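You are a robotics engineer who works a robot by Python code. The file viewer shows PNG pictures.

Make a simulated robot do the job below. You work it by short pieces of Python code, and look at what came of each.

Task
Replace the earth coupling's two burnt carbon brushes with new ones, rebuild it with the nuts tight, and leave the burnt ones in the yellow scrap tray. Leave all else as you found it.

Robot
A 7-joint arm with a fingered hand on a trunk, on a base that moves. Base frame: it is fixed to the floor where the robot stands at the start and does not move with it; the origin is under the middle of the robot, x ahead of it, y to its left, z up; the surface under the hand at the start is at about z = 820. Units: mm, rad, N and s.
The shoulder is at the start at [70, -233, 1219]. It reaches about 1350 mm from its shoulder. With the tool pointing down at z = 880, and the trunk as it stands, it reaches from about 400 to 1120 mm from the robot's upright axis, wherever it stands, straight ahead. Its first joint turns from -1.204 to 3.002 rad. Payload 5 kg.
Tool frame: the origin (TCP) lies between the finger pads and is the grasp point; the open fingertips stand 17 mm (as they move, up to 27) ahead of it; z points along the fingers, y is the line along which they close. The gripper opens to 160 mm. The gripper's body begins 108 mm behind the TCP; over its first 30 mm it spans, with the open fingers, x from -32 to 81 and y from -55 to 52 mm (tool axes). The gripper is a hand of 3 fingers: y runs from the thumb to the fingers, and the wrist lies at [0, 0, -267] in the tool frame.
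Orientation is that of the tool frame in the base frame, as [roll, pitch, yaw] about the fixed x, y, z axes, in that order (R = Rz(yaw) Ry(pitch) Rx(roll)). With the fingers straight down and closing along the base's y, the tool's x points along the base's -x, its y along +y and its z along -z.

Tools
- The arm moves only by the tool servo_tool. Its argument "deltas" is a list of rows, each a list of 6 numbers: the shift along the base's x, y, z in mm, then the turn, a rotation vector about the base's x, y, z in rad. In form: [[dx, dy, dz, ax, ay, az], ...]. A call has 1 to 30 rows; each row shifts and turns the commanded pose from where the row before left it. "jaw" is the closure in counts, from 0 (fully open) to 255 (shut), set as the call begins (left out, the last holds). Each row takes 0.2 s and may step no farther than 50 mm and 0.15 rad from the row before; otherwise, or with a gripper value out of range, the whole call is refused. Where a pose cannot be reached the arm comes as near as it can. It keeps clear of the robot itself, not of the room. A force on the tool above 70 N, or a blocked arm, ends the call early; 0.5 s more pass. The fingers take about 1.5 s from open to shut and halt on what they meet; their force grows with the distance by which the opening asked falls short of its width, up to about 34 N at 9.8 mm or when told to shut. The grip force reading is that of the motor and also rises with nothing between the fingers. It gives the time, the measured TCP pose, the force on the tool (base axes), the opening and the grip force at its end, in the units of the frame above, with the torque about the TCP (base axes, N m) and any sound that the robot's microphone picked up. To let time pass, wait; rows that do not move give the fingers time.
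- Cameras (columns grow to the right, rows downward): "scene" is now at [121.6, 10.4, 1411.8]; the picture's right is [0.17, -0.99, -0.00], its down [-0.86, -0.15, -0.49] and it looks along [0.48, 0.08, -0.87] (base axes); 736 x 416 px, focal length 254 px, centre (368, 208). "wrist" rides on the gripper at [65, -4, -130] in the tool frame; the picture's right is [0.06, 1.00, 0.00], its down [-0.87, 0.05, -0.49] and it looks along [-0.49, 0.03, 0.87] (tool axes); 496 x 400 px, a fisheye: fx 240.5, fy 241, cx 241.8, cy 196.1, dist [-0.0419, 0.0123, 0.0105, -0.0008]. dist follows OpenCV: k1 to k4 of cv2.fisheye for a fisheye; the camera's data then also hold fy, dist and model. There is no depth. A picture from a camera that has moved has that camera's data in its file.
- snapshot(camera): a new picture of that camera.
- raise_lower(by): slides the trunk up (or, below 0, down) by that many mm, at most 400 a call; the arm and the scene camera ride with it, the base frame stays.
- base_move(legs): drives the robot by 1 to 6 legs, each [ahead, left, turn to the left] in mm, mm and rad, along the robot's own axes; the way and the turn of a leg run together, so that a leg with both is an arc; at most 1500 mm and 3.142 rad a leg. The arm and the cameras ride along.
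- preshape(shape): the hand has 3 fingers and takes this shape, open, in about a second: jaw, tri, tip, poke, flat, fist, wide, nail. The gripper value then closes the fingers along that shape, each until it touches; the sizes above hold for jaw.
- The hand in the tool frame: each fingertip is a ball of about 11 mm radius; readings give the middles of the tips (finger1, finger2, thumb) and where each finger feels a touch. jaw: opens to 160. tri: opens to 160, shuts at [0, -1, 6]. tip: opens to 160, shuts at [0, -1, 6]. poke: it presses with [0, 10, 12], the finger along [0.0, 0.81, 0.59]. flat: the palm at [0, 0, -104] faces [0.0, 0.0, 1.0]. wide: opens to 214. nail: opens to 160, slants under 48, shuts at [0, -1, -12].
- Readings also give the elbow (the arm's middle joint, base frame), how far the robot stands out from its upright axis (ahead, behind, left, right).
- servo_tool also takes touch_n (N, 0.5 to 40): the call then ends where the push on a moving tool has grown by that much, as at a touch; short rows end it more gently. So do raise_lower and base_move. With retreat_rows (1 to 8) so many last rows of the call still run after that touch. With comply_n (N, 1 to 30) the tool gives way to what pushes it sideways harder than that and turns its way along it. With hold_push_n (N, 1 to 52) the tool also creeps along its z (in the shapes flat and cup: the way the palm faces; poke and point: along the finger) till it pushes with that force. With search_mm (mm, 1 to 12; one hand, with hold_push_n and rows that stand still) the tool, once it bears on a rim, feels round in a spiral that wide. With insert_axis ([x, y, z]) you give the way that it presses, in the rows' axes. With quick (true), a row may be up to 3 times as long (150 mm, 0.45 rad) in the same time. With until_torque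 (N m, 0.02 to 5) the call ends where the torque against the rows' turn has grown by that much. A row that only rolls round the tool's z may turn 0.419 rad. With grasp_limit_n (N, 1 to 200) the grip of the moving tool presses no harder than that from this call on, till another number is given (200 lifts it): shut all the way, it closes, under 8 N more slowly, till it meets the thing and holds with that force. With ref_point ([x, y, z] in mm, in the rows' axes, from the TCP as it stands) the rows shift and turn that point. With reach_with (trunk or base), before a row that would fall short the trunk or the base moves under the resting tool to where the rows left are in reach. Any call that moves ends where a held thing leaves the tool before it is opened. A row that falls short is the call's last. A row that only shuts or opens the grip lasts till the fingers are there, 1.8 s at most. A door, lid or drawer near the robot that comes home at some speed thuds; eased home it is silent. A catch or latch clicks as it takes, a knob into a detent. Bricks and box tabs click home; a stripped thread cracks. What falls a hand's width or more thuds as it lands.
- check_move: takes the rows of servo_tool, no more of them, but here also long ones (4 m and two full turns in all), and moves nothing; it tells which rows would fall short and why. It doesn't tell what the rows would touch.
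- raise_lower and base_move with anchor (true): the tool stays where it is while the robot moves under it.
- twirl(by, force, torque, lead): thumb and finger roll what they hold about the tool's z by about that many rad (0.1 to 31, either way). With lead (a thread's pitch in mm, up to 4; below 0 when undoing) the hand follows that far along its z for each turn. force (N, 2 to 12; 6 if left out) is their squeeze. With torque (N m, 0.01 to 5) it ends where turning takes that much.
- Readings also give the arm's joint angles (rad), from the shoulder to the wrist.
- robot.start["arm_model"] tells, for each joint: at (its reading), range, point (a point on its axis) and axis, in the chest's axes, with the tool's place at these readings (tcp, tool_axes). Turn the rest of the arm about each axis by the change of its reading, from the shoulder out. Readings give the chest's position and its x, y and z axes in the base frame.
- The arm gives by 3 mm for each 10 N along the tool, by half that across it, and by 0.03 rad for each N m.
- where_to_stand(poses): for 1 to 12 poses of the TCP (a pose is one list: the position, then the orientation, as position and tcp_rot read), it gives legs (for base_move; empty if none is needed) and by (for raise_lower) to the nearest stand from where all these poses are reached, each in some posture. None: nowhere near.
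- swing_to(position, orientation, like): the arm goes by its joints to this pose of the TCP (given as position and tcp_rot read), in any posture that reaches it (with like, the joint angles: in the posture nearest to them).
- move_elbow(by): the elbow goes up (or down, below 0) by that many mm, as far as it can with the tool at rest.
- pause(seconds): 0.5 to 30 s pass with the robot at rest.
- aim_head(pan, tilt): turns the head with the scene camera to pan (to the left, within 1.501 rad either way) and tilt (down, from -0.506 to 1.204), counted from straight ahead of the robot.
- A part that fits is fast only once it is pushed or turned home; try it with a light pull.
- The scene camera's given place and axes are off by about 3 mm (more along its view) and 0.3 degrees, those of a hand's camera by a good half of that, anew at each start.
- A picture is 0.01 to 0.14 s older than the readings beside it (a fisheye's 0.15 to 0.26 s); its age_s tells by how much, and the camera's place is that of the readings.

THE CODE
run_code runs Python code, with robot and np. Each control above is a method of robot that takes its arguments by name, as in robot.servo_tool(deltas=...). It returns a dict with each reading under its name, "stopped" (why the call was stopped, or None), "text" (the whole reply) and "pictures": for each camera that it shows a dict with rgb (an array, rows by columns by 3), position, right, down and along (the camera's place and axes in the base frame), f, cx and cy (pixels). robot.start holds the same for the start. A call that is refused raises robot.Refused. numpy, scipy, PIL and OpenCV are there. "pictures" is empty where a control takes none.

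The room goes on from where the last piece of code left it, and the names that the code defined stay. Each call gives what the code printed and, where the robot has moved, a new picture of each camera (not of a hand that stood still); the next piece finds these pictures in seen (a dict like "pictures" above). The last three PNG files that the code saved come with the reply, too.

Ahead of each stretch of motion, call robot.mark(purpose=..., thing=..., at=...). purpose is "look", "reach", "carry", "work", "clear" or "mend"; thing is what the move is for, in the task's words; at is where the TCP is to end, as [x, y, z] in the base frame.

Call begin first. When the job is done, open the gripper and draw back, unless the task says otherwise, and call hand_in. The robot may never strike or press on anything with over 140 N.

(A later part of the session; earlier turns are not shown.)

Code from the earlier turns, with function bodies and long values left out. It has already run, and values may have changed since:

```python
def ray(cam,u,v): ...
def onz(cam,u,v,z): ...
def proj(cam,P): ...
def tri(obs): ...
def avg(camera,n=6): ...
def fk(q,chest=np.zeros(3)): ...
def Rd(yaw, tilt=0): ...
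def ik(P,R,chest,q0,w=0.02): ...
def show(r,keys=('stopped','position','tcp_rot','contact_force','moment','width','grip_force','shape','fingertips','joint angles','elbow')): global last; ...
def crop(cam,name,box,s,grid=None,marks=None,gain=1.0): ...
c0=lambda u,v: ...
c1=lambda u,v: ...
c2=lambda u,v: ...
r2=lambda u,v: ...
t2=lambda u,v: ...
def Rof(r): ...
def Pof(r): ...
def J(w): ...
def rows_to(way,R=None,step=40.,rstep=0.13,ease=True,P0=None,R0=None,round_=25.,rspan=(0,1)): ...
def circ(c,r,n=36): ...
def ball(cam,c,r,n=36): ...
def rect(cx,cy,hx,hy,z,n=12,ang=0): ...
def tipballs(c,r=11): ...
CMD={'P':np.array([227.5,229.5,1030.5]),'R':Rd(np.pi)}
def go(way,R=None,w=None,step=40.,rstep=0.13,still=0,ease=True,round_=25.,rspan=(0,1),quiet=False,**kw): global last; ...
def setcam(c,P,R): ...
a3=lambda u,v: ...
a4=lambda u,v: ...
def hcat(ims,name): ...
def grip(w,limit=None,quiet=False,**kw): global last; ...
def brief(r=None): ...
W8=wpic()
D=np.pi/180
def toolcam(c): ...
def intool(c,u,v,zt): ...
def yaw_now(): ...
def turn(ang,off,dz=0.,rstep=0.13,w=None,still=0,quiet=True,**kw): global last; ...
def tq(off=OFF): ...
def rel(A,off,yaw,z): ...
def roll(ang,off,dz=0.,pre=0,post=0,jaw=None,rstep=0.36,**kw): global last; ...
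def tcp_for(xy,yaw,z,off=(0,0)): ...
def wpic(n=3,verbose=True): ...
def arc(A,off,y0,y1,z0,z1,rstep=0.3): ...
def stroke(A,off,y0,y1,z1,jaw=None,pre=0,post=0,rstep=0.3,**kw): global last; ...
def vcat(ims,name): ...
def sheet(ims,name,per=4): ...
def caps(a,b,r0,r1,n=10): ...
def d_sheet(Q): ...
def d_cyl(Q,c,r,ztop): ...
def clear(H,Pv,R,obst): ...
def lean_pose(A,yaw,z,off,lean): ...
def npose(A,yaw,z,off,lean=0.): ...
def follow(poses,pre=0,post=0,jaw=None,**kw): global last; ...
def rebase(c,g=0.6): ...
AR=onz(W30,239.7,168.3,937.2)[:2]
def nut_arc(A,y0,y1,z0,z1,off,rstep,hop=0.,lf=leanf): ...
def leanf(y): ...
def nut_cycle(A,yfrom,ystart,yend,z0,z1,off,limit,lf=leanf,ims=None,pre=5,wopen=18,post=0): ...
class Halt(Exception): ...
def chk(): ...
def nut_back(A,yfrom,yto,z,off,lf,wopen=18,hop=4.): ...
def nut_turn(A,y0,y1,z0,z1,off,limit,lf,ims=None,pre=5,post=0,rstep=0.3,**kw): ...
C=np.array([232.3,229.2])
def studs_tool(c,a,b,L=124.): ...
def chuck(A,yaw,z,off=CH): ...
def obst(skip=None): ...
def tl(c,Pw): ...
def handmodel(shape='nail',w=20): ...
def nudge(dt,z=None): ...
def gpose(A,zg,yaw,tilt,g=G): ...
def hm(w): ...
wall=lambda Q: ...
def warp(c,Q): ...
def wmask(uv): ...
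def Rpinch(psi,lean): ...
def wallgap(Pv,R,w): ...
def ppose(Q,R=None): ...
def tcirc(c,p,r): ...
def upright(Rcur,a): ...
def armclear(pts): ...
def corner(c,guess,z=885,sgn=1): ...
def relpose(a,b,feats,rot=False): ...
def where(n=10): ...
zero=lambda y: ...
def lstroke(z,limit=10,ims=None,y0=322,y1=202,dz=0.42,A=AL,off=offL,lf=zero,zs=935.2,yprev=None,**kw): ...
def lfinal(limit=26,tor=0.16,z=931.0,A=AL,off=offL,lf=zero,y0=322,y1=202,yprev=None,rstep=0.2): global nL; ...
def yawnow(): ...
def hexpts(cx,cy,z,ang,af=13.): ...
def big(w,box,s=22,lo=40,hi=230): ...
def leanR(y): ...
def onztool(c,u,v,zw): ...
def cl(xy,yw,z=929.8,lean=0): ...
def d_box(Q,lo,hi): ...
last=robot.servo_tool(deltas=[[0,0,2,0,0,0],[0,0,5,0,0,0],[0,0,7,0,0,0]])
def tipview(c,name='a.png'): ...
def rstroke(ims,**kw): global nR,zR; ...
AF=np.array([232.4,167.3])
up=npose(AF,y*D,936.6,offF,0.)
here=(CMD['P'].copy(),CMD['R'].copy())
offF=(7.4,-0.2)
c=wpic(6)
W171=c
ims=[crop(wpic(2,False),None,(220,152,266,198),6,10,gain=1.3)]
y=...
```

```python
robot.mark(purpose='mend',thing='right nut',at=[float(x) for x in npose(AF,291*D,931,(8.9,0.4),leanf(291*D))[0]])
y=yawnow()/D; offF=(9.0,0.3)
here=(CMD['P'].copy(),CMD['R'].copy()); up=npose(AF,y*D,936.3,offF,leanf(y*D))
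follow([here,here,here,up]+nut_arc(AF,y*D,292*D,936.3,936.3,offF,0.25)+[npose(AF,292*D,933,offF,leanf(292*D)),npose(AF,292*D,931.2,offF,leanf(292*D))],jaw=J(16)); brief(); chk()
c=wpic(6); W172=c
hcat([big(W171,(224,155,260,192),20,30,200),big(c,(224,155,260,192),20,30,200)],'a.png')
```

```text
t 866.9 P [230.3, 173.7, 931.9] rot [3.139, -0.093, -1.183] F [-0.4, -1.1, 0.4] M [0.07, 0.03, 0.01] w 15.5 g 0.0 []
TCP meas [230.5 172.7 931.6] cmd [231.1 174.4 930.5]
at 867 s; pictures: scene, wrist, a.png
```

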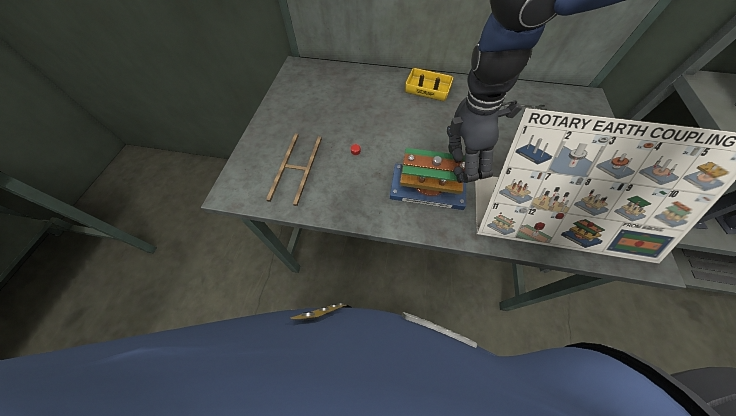

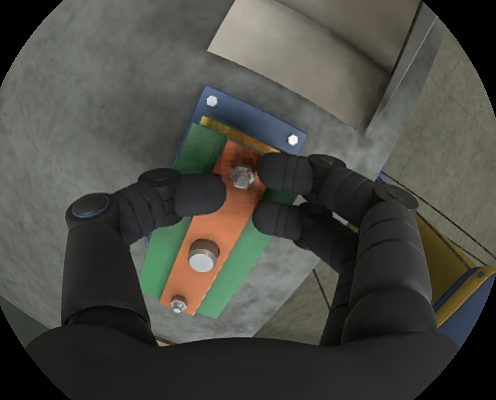

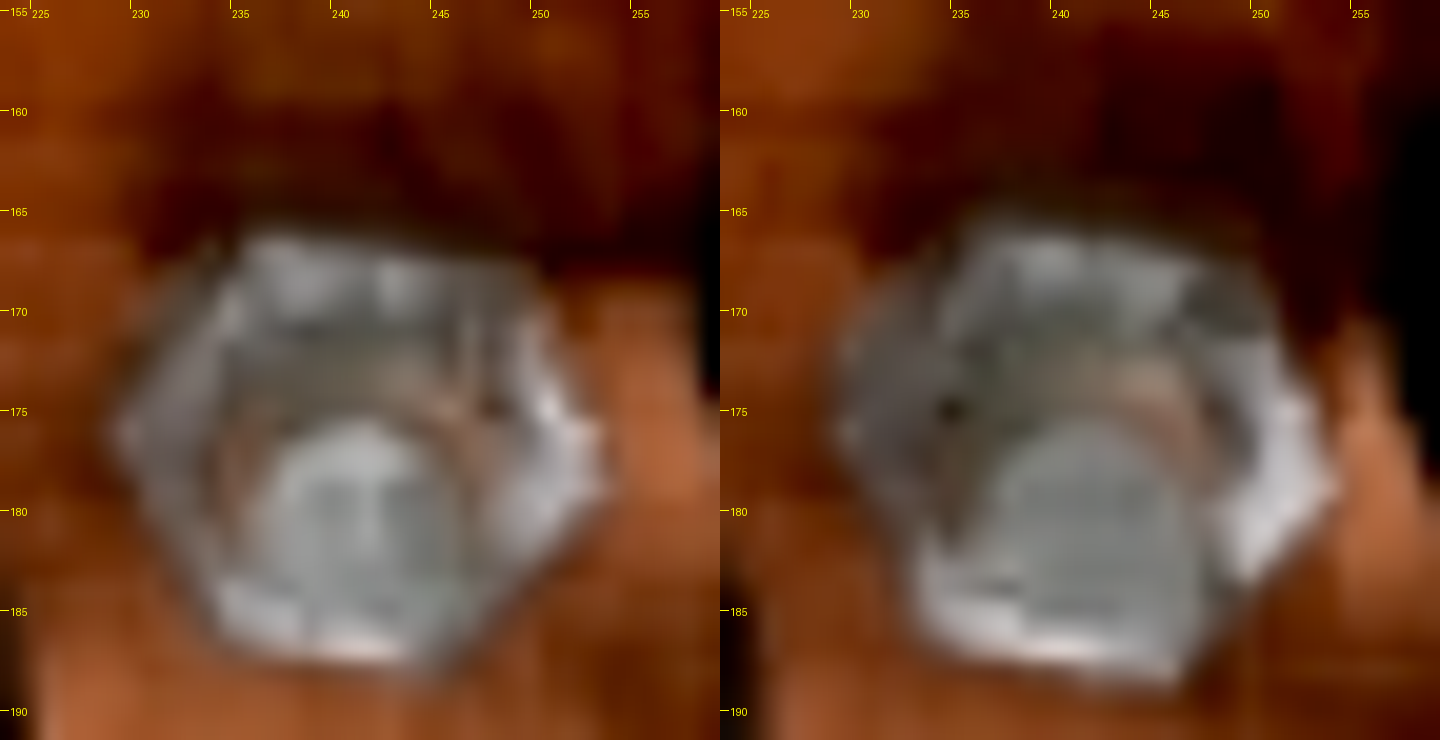

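```python
robot.mark(purpose='work',thing='right nut',at=[float(x) for x in npose(AF,265*D,931,offF,leanf(265*D))[0]])
follow([npose(AF,292*D,931.1,(9.4,0.3),leanf(292*D))],post=6,jaw=255,grasp_limit_n=34); brief(); chk(); print('tq',tq(offF))
ims=[crop(wpic(2,False),None,(220,152,266,198),7,10,gain=1.3)]
for k in range(2):
    y=yawnow()
    follow(nut_arc(AF,y,y-8*D,931.1,931.1,(9.4,0.3),0.145)); brief(); chk(); t=tq(offF); print('tq',t)
    ims.append(crop(wpic(2,False),None,(220,152,266,198),7,10,gain=1.3))
    if t>0.29 or 'touch' not in last['text'] or np.linalg.norm(last['contact_force'])>18: break
hcat(ims,'a.png')
```

```text
t 868.8 P [230.9, 174.8, 932.7] rot [3.141, -0.095, -1.18] F [3.0, 0.5, 3.7] M [-0.1, 0.04, 0.07] w 0.1 g 33.7 ['mean force: [2.46, 0.61, 2.61]', 'touch: [[8.8, 7.4, -1.0], -, [4.5, -5.6, -1.7]]']
tq 0.043
t 869.4 P [231.9, 175.2, 933.0] rot [-3.14, -0.08, -1.318] F [5.0, 2.0, 2.3] M [-0.1, 0.06, 0.23] w 0.1 g 34.4 ['touch: [[8.8, 7.1, 0.0], -, [4.5, -6.0, -2.3]]']
tq 0.182
t 869.9 P [232.7, 174.0, 931.6] rot [3.14, -0.08, -1.455] F [3.7, 3.6, 1.8] M [-0.1, 0.05, 0.25] w 0.1 g 34.7 ['touch: [[9.6, 8.3, 0.0], -, [4.1, -6.1, -1.7]]']
tq 0.214
at 870 s; pictures: scene, wrist, a.png
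```

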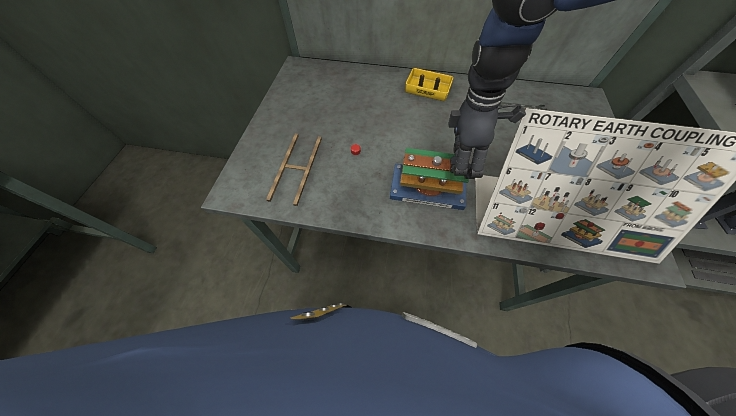

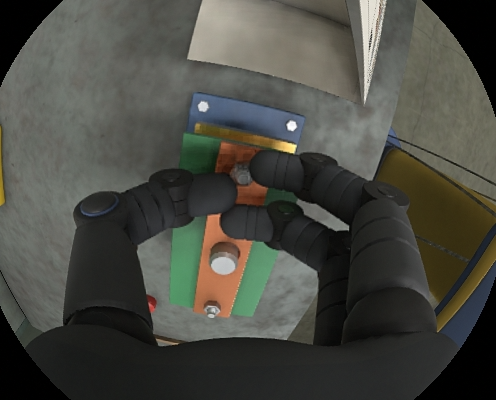

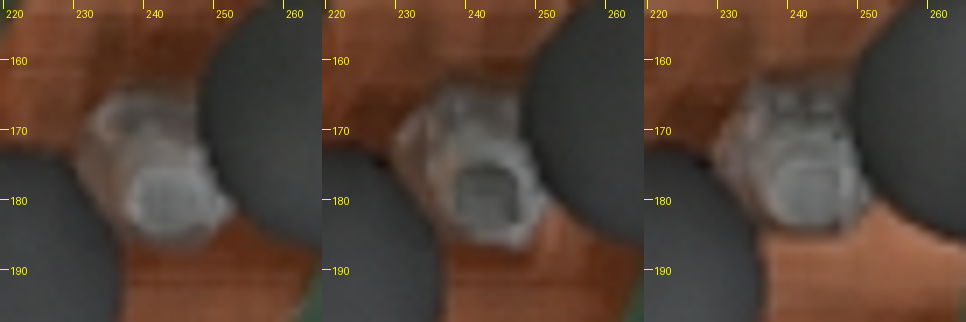

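```python
for k in range(4):
    y=yawnow()
    follow(nut_arc(AF,y,y-8*D,931.1,931.1,(9.2,0.3),0.145)); brief(); chk(); t=tq(offF); print('tq',t)
    ims.append(crop(wpic(2,False),None,(220,152,266,198),7,10,gain=1.3))
    if t>0.28 or t<0.13 or 'touch' not in last['text'] or np.linalg.norm(last['contact_force'])>18: break
hcat(ims[1:],'a.png')
```

```text
t 870.4 P [234.2, 174.1, 932.3] rot [3.138, -0.076, -1.593] F [2.2, 4.3, 2.2] M [-0.05, 0.07, 0.27] w 0.1 g 34.3 ['touch: [[8.9, 8.1, 0.2], -, [4.7, -6.2, -2.0]]']
tq 0.252
t 870.9 P [234.5, 174.4, 932.5] rot [3.141, -0.062, -1.733] F [-0.4, 5.1, 2.3] M [-0.07, 0.09, 0.26] w 0.1 g 34.0 ['touch: [[9.6, 8.1, 0.7], -, [5.3, -6.9, -1.8]]']
tq 0.272
t 871.5 P [236.8, 172.4, 932.7] rot [3.138, -0.037, -1.877] F [0.8, -0.1, 3.8] M [-0.05, 0.04, 0.0] w 0.1 g 34.1 ['touch: [[9.3, 8.2, 1.1], -, [1.7, -6.5, -2.8]]']
tq -0.007
at 872 s; pictures: scene, wrist, a.png
```

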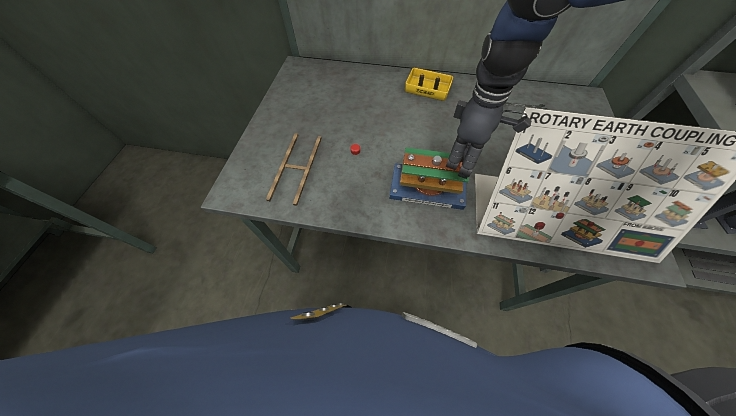

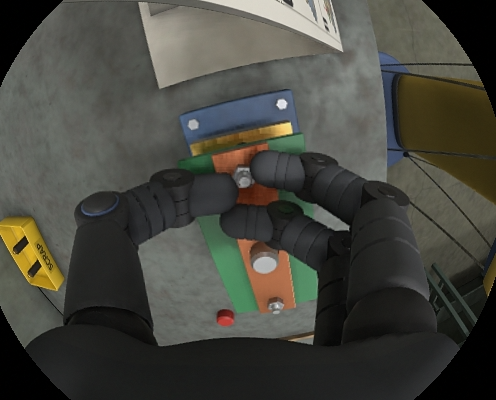

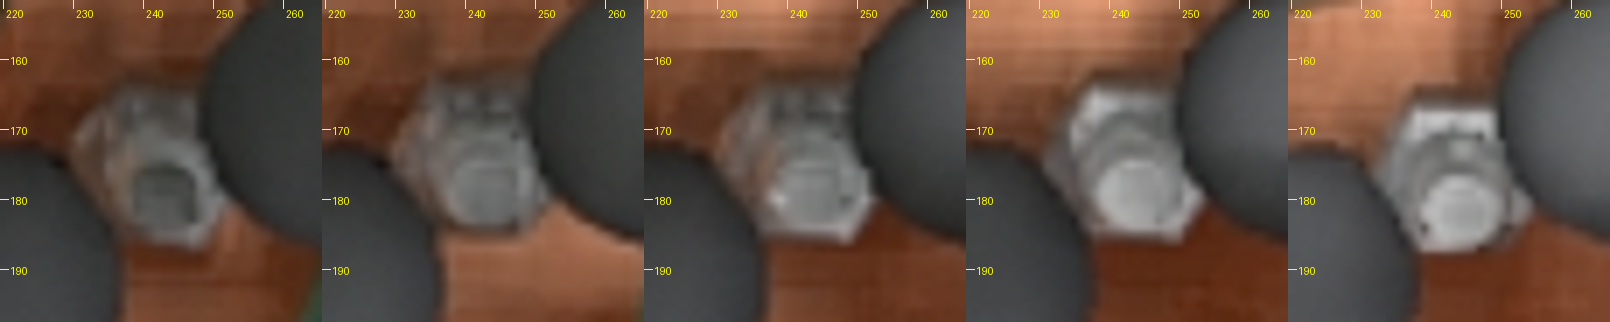

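```python
robot.mark(purpose='clear',thing='right nut',at=[238,185,965])
last=robot.servo_tool(deltas=[[0.]*6]*3,jaw=J(18)); brief(); chk()
c=wpic(6); W173=c
big(c,(224,155,262,192),20,30,220).save('a.png')
CAP=np.array([329.5,454.5]); offC=(0.,2.5)
Pc=tcp_for(CAP,270*D,884,offC)
robot.mark(purpose='reach',thing='red cap',at=[float(Pc[0]),float(Pc[1]),840.3])
go([CMD['P']+[0,1,36],[275,300,975],Pc+[-5,-20,35],Pc],R=Rd(270*D),step=44,round_=45,rspan=(0.25,1),quiet=True); brief(); chk()
last=robot.preshape(shape='jaw'); brief(); chk()
c=wpic(6); W174=c
crop(c,'b.png',(195,105,285,195),10,10,marks=[circ([*CAP,837.7],14.75)],gain=1.2)
```

```text
t 873.1 P [235.1, 173.0, 932.3] rot [3.14, -0.037, -1.879] F [-0.1, 0.4, -0.5] M [-0.02, 0.03, 0.0] w 18.1 g 0.1 ['mean force: [-0.14, -0.48, 0.86]']
TCP meas [234.8 173.  931.9] cmd [236.2 174.1 930.8]
t 875.6 P [331.1, 454.0, 884.8] rot [-3.14, 0.002, -1.57] F [-0.4, 0.2, 0.4] M [0.01, -0.01, 0.02] w 18.1 g 0.1 []
t 876.5 P [331.1, 454.0, 884.9] rot [-3.14, 0.004, -1.57] F [0.1, 0.4, 0.7] M [-0.03, 0.02, -0.03] w 158.6 g 0.0 []
TCP meas [330.9 453.4 884.8] cmd [333.2 453.2 884. ]
at 876 s; pictures: scene, wrist, a.png, b.png
```

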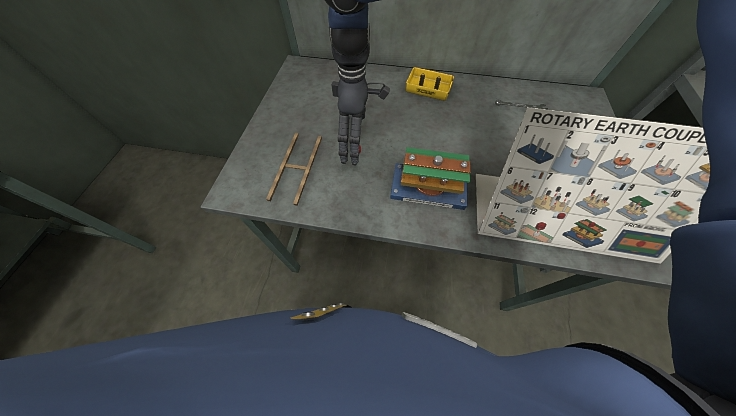

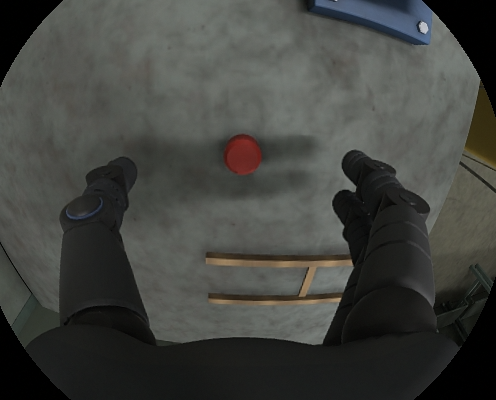

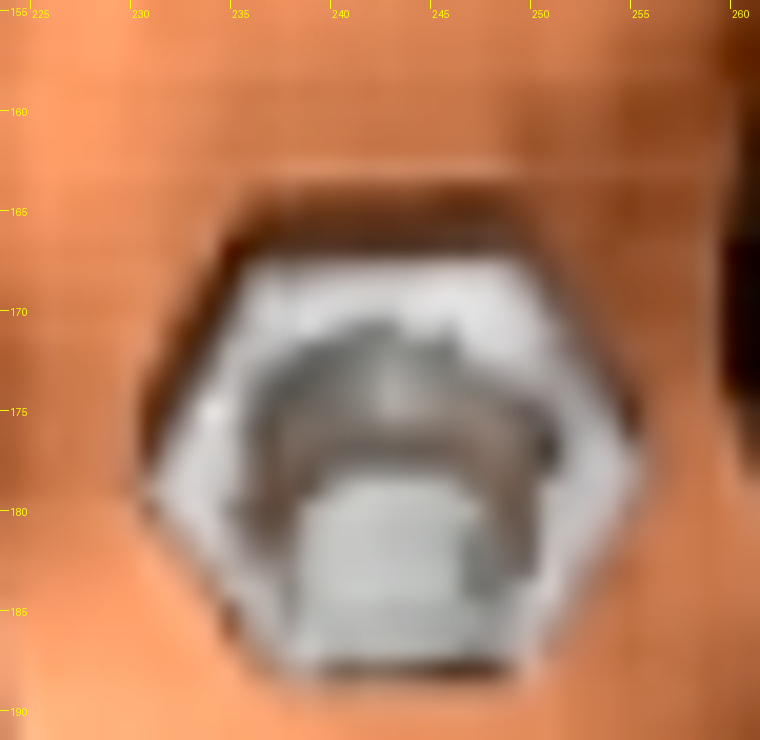

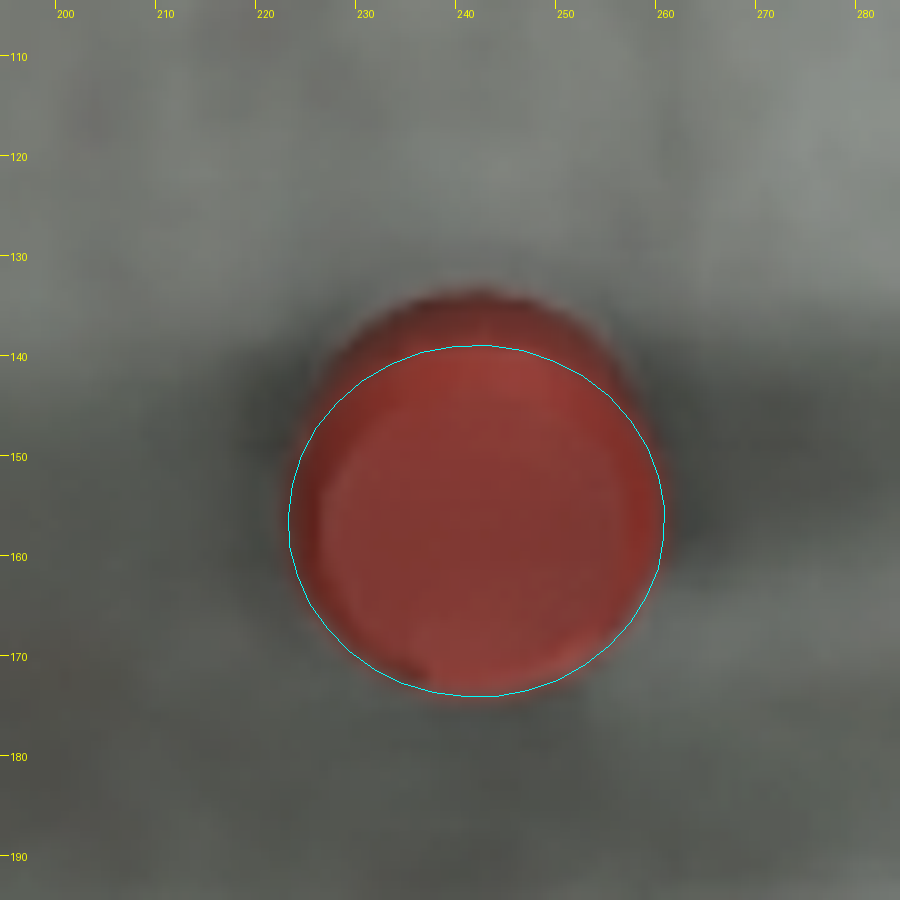

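```python
P0=CMD['P'].copy(); Pc=tcp_for(CAP,270*D,843,offC)
zs=[882,878,873,867,860,853,847,843]
follow([(np.r_[Pc[:2],z],Rd(270*D)) for z in zs],jaw=J(48)); brief(); chk()
go([np.r_[Pc[:2],837]],step=1.5,ease=False,touch_n=2.5,quiet=True); brief(); CMD['P'][:2]=Pc[:2]; print(last['fingertips'])
c=wpic(6); W175=c
crop(c,'b.png',(190,135,300,235),8,10,marks=[circ([*CAP,837.7],14.75),tcirc(c,(0,2.5,2),14.75)],gain=1.2)
```

```text
t 878.6 P [332.4, 452.1, 845.0] rot [-3.14, 0.004, -1.57] F [0.5, -0.5, 0.0] M [-0.05, 0.01, 0.01] w 52.1 g 6.0 []
t 879.7 P [332.8, 453.7, 838.6] rot [-3.14, 0.002, -1.57] F [-0.8, 0.0, 1.3] M [-0.02, 0.03, -0.04] w 47.5 g 0.0 ['touch: [[19.2, 32.7, 19.3], -, -]']
[[14.7, 33.6, 5.4], [-14.9, 33.8, 5.7], [-0.1, -35.8, 5.1]]
TCP meas [332.7 453.  838.3] cmd [333.2 453.2 837. ]
at 880 s; pictures: scene, wrist, b.png
```

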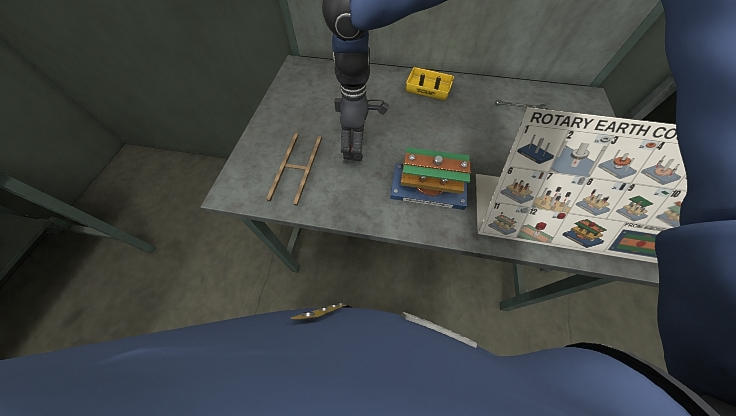

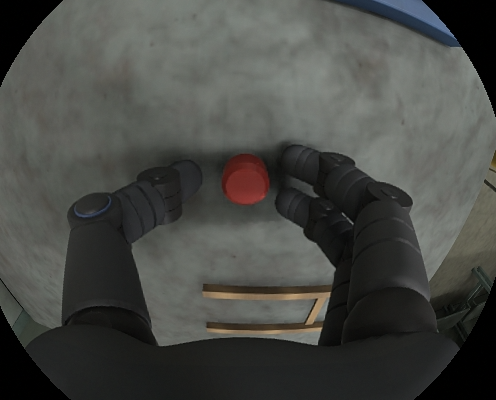

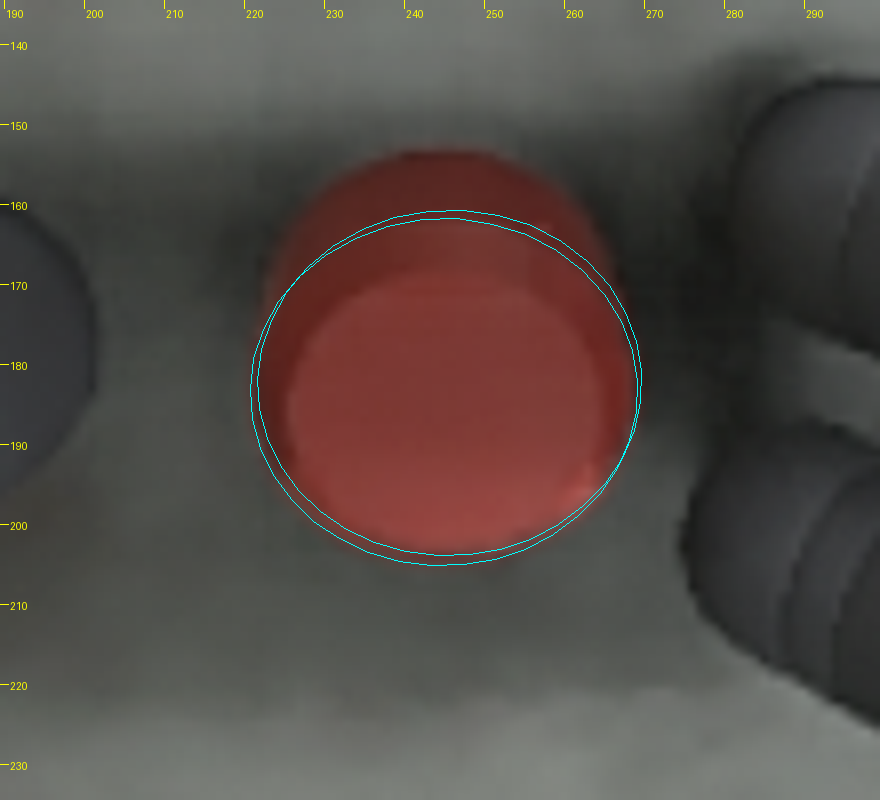

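```python
last=robot.servo_tool(deltas=[[0,0,2.0,0,0,0]]+[[0.]*6]*6,jaw=255,grasp_limit_n=18); CMD['P'][2]+=2.0; brief(); chk(); print(last['fingertips'])
c=wpic(6); W176=c
hcat([crop(W8,None,(200,140,290,225),8,10,gain=1.2),crop(c,None,(200,140,290,225),8,10,gain=1.2)],'b.png')
```

```text
t 881.5 P [331.7, 452.8, 841.1] rot [-3.14, 0.004, -1.57] F [0.1, -0.3, 0.1] M [-0.02, 0.02, 0.05] w 19.8 g 12.8 ['mean force: [0.19, -0.16, 0.38]', 'touch: [[9.7, 12.4, 6.5], [-10.1, 15.3, 5.3], [-2.1, -12.4, 5.8]]']
[[15.7, 17.6, 5.7], [-15.3, 21.7, 7.3], [-0.1, -20.3, 3.5]]
TCP meas [331.2 452.4 840.7] cmd [333.2 453.2 839. ]
at 881 s; pictures: scene, wrist, b.png
```

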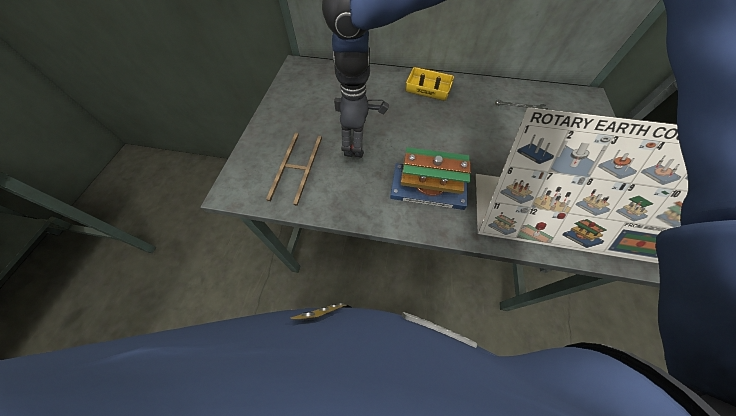

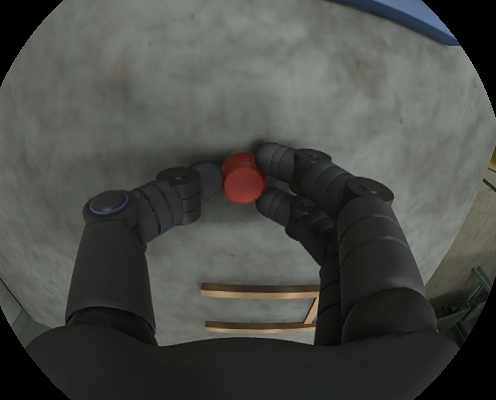

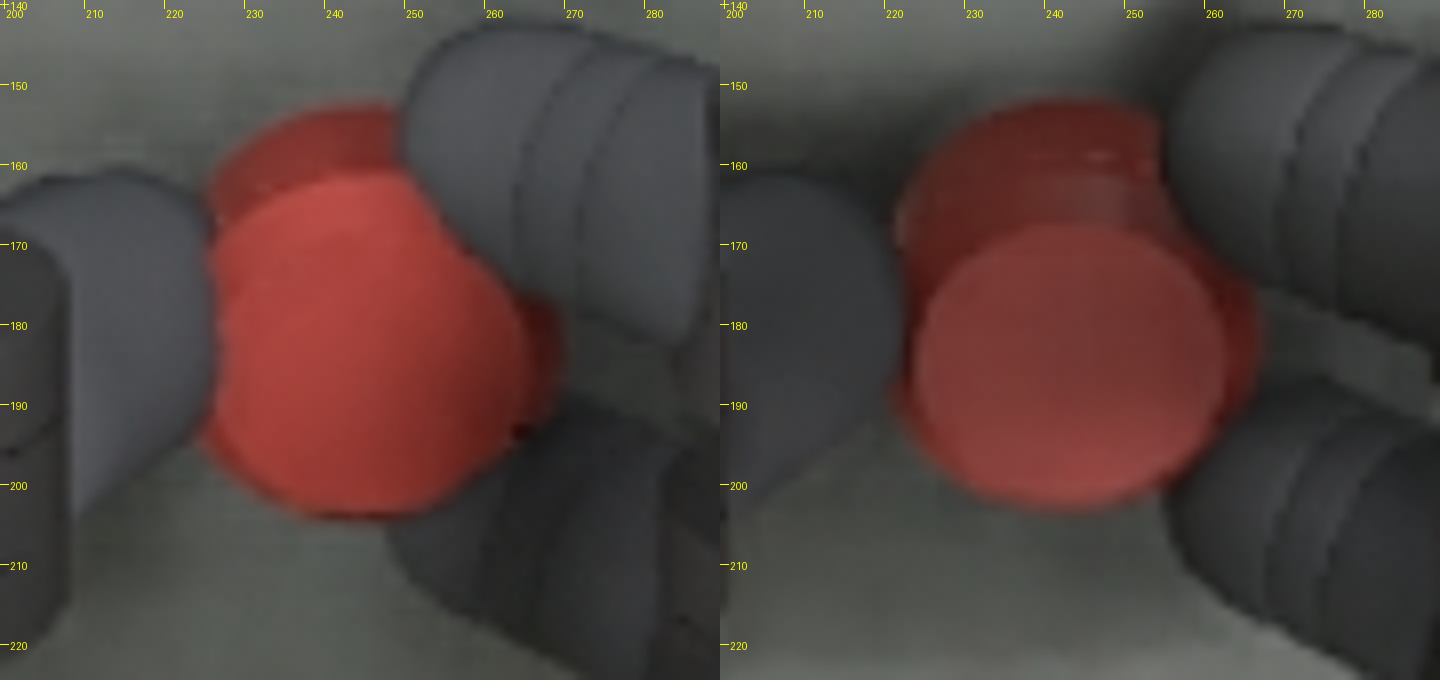

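```python
robot.mark(purpose='carry',thing='red cap',at=[float(x) for x in tcp_for(C,270*D,952.5,offC)])
last=robot.servo_tool(deltas=[[0.]*6]*2+[[0,0,3,0,0,0],[0,0,9,0,0,0]]); CMD['P'][2]+=12; brief(); chk()
if last['text'].count('], [')>=2 and 'touch' in last['text'] and '-,' not in last['text'].split('touch:')[1][:80]:
    Pt=tcp_for(C,270*D,982,(0,1.5))
    go([[325,440,930],[270,320,1003],Pt+[2,15,10],Pt],step=42,round_=40,quiet=True); brief(); chk()
c=wpic(6); W177=c
crop(c,'b.png',(190,125,300,225),9,10,marks=[circ([*C,946.5],10),[*AR,944]],gain=1.2)
```

```text
t 882.8 P [331.5, 453.9, 852.1] rot [-3.138, 0.004, -1.57] F [-0.1, -1.1, -0.7] M [0.02, -0.02, 0.01] w 20.1 g 13.1 ['touch: [[9.1, 12.0, 5.8], [-10.6, 14.9, 6.3], [-2.5, -12.0, 5.1]]']
t 885.3 P [231.8, 228.7, 983.3] rot [-3.138, 0.004, -1.57] F [-0.6, -0.7, -0.2] M [0.01, 0.0, -0.02] w 19.6 g 18.3 ['touch: [[9.7, 12.2, 5.6], [-9.7, 15.3, 5.5], [-0.9, -12.2, 4.3]]']
TCP meas [232.3 227.4 983.3] cmd [235.  227.9 982. ]
at 885 s; pictures: scene, wrist, b.png
```

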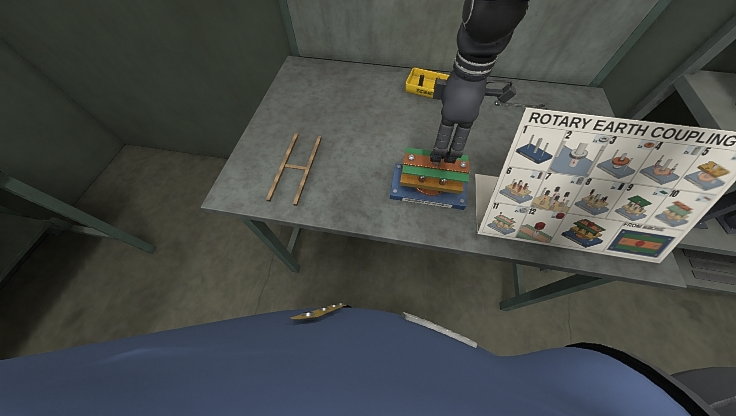

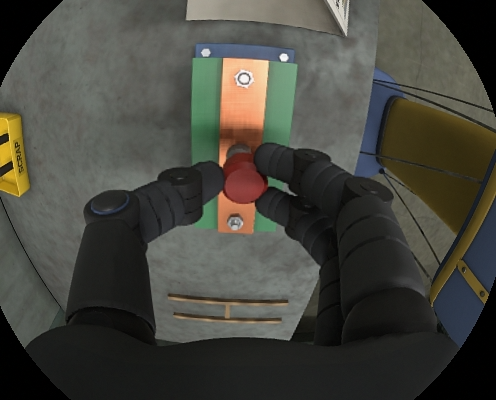

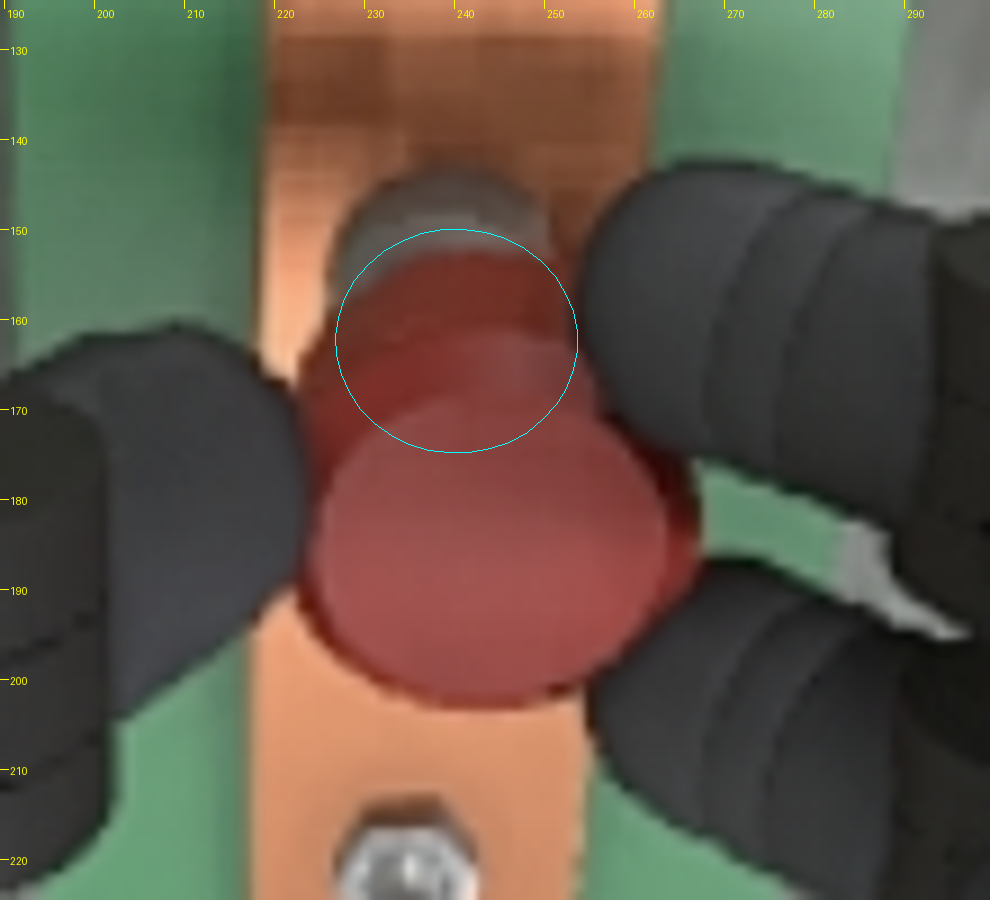

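```python
b=intool(W175,245.0,153.1,838.3-820.7); print('front of bottom rim, on bench',b,'-> centre x',b[0]-14.75)
for zt in (0,-2,-3,-4): print(zt,intool(W175,245.2,185.8,zt))
hcat([crop(c,None,(226,60,262,96),16,5,gain=0.9),crop(c,None,(217,205,253,241),16,5,gain=0.9)],'a.png')
print('held: bottom',intool(c,244.0,152.3,20.0)-[14.75,0,0],'top',intool(c,244.3,185.3,-0.6))
```

```text
front of bottom rim, on bench [14.053  1.277 17.6  ] -> centre x -0.6967194887729491
0 [-0.726  2.184  0.   ]
-2 [ 0.285  2.089 -2.   ]
-3 [ 0.791  2.042 -3.   ]
-4 [ 1.297  1.994 -4.   ]
held: bottom [-1.009  0.67  20.   ] top [-0.12   1.591 -0.6  ]
at 885 s; pictures: a.png
```

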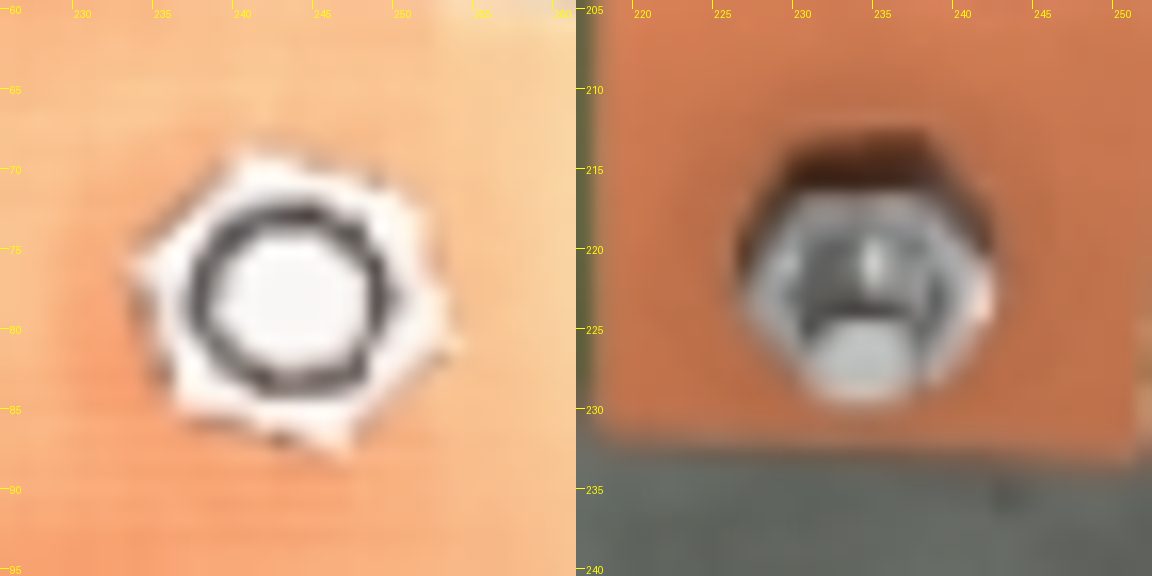

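```python
m,ang=studs_tool(c,(243.6,78.2),(234.2,227.2),123.2); print(m,ang)
capt=np.array([-1.2,1.6]); d=m[:2]-capt; print(d)
Pn=nudge(d,970.0); Pn[:2]+=0.5*(c['Pm']-CMD['P'])[:2]
go([Pn],step=5,quiet=True); brief(); chk()
c=wpic(6); W178=c
hcat([crop(c,None,(226,60,262,96),16,5,gain=0.9),crop(c,None,(217,213,253,249),16,5,gain=0.9)],'a.png')
print(relpose(W177,c,[(243.6,78,940,12),(234,222,940,11),(206,52,835,6),(283,57,835,6)]))
```

```text
[ 0.346 -2.656 38.782] 0.0975561218766933
[ 1.546 -4.256]
t 886.5 P [235.7, 226.7, 972.0] rot [-3.138, 0.004, -1.57] F [0.2, 0.6, 0.1] M [0.0, -0.02, 0.02] w 19.6 g 18.2 ['touch: [[8.8, 11.8, 6.2], [-10.0, 15.4, 6.5], [-1.9, -12.2, 3.5]]']
TCP meas [236.  226.  971.2] cmd [237.9 226.1 970. ]
(array([  5.407,  -1.276, -11.889]), np.float64(0.10439870718942679))
at 886 s; pictures: scene, wrist, a.png
```

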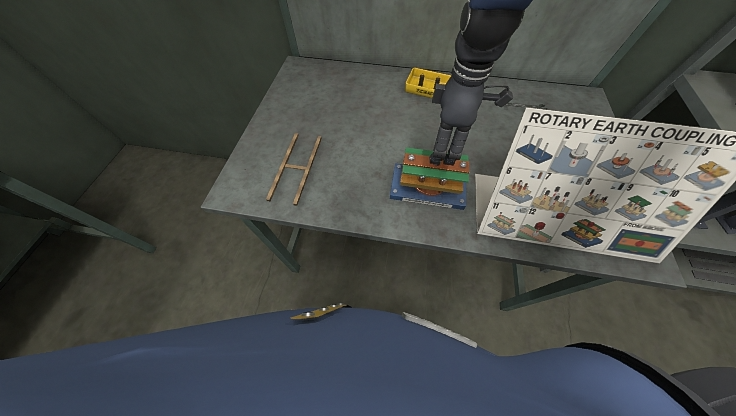

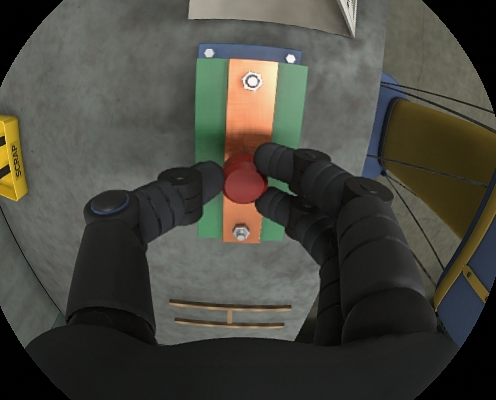

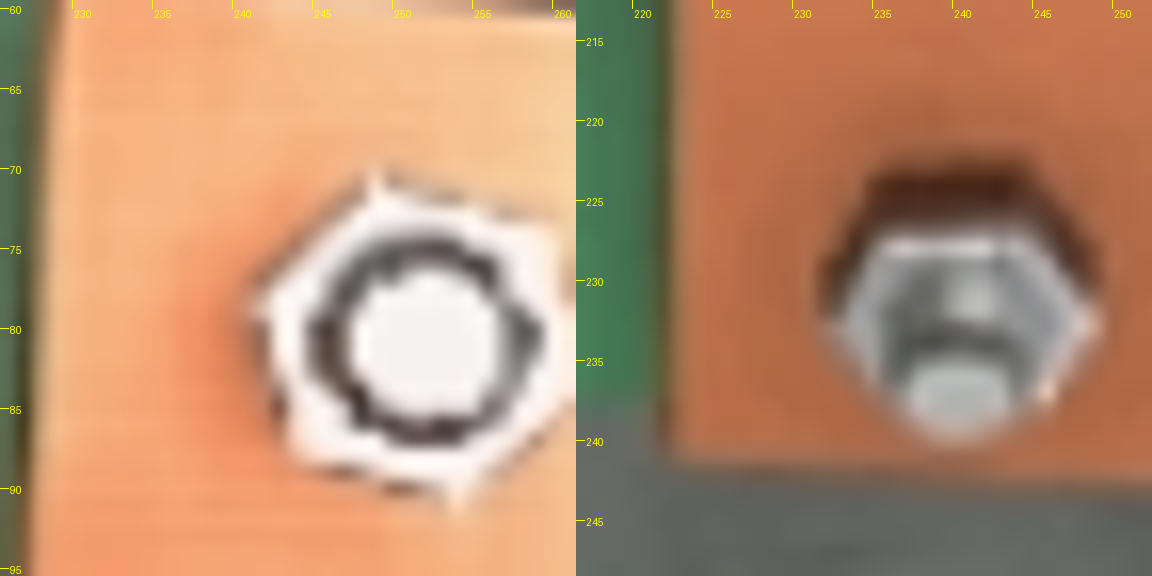

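```python
m,ang=studs_tool(c,(252.1,80.8),(240.4,237.6),123.2); d=m[:2]-capt; print(m,d)
Pn=nudge(d,967.5)
go([Pn,np.r_[Pn[:2],949.0]],step=2.5,ease=False,round_=0.8,touch_n=4,quiet=True); brief(); CMD['P'][:2]=Pn[:2]
c=wpic(6); W179=c
print(relpose(W178,c,[(252,80.8,940,12),(240,232,940,11),(209,53,835,6),(290,58,835,6)]))
crop(c,'b.png',(190,125,300,225),9,10,marks=[circ([*C,946.5],10)],gain=1.2)
```

```text
[-0.771  2.796 26.175] [0.429 1.196]
t 888.1 P [236.5, 226.3, 962.5] rot [-3.14, 0.006, -1.57] F [-1.5, 1.6, 0.6] M [0.04, 0.06, 0.04] w 19.8 g 17.7 ['touch: [[8.6, 11.8, 4.2], [-9.9, 14.1, 5.6], [-1.5, -11.5, 4.2]]', "stopped in row 5: the force on the tool changed by as much as was asked; the commanded pose now lies on the row's line, as far along as the tool got"]
TCP meas [236.1 224.7 962.4] cmd [236.7 225.7 962.5]
(array([-1.748, -1.764, -7.723]), np.float64(0.07404115708752279))
at 888 s; pictures: scene, wrist, b.png
```

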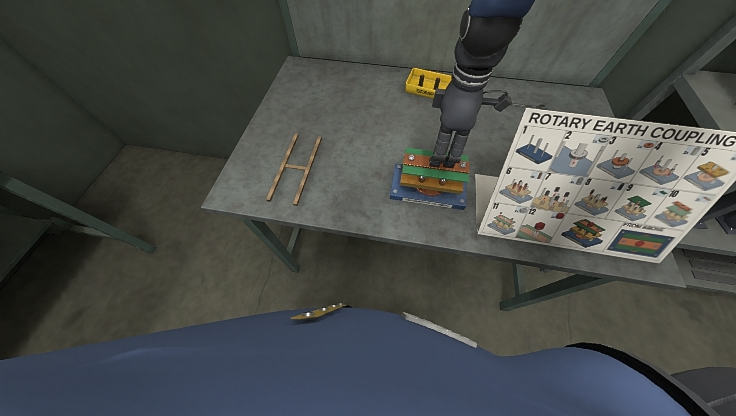

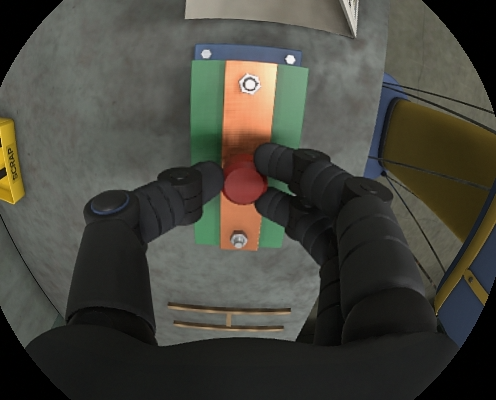

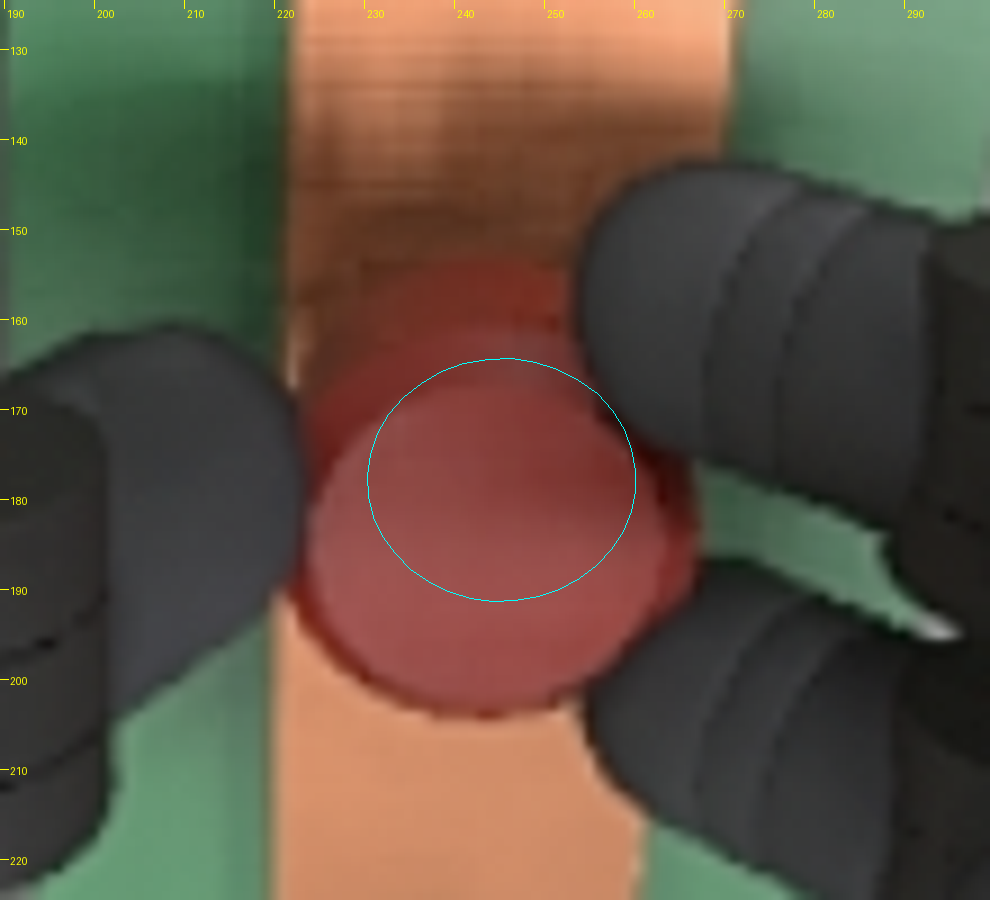

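```python
robot.mark(purpose='work',thing='red cap',at=[235.5,227,951])
Pn=CMD['P']+[-0.4,1.3,-1.0]
go([Pn,np.r_[Pn[:2],948.5]],step=2.5,ease=False,round_=0.8,touch_n=9,quiet=True); brief(); CMD['P'][:2]=Pn[:2]
c=wpic(6); W180=c
print(relpose(W178,c,[(252,80.8,940,12),(240,232,940,11),(209,53,835,6),(290,58,835,6)]))
crop(c,'b.png',(190,125,300,225),9,10,marks=[circ([*C,949],12)],gain=1.2)
```

```text
t 889.5 P [235.5, 227.2, 952.8] rot [-3.139, 0.007, -1.569] F [-2.0, -0.1, 7.9] M [0.03, 0.1, 0.0] w 19.8 g 17.5 ['touch: [[9.1, 11.6, 5.1], [-10.4, 14.1, 5.9], [-2.4, -12.8, 4.3]]']
TCP meas [235.3 226.8 952.8] cmd [236.3 227.  948.5]
(array([ -1.465,  -0.239, -18.224]), np.float64(0.16677360107647132))
at 890 s; pictures: scene, wrist, b.png
```

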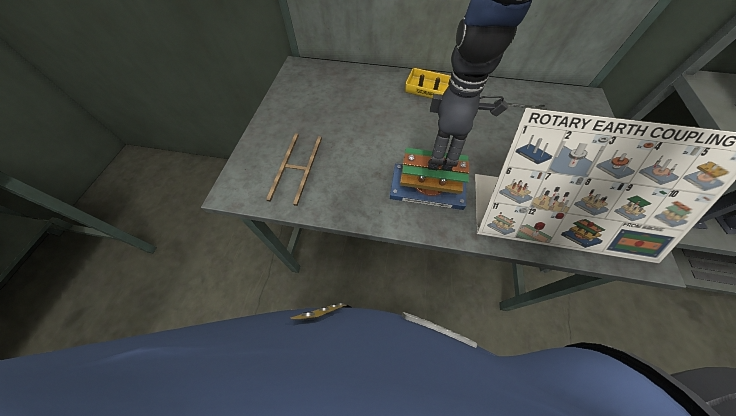

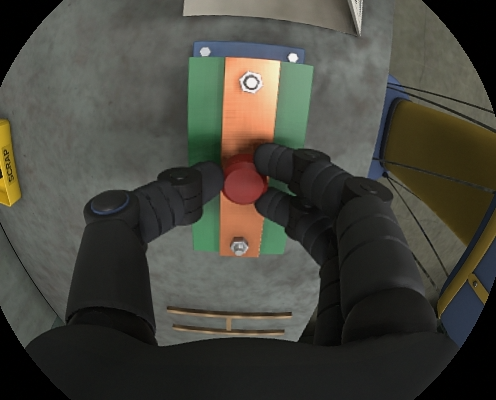

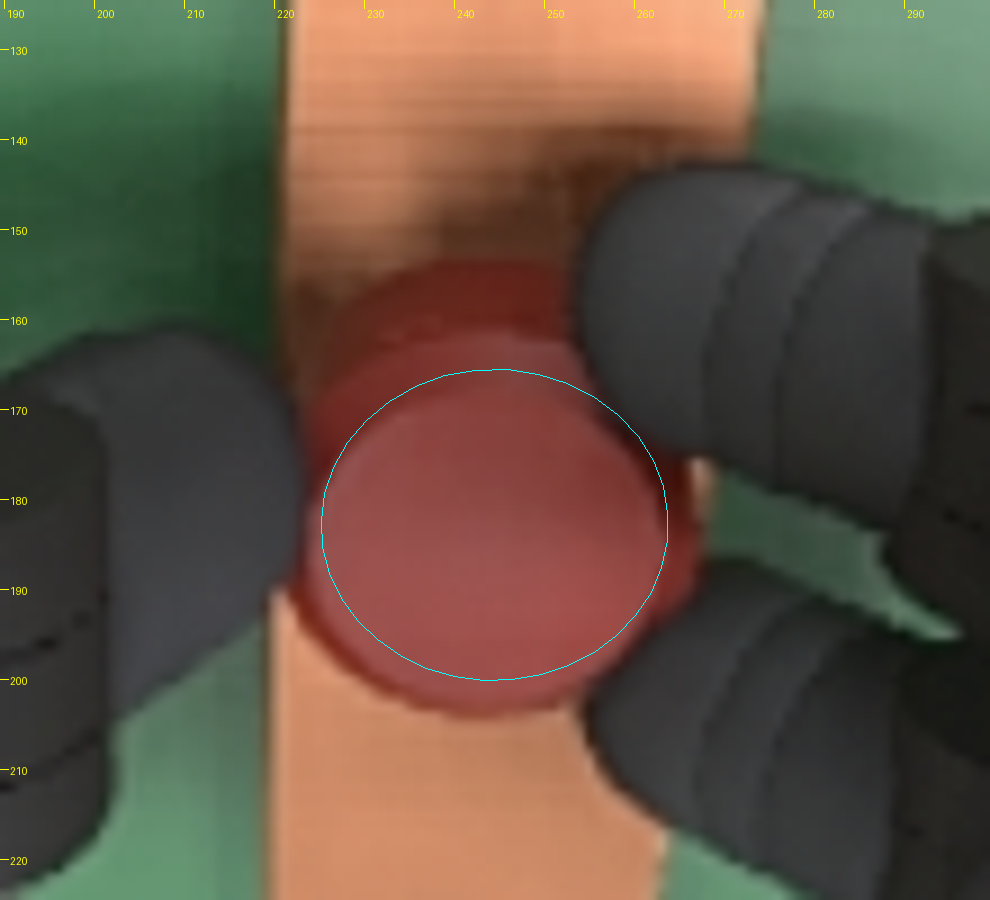

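```python
go([CMD['P']+[-0.4,0,-3.5]],step=1.0,ease=False,still=2,grasp_limit_n=24,quiet=True); brief()
c=wpic(6); W181=c
print(relpose(W180,c,[(251,82,940,12),(239,246,940,11),(205,51,835,6),(292,57,835,6)]))
hcat([crop(W180,None,(205,140,285,215),9,10,gain=1.2),crop(c,None,(205,140,285,215),9,10,gain=1.2)],'b.png')
```

```text
t 890.8 P [235.3, 227.0, 951.1] rot [-3.14, 0.007, -1.571] F [-2.0, 3.1, 14.0] M [0.05, 0.11, -0.02] w 20.1 g 23.9 ['mean force: [-1.23, 2.28, 14.33]', 'touch: [[8.9, 11.2, 4.7], [-9.5, 13.5, 5.4], [-2.2, -12.0, 3.6]]', 'heard: snap']
TCP meas [235.2 226.3 951.9] cmd [235.9 227.  945. ]
(array([ 0.219,  0.026, -0.932]), np.float64(0.05449195999050893))
at 891 s; pictures: scene, wrist, b.png
```

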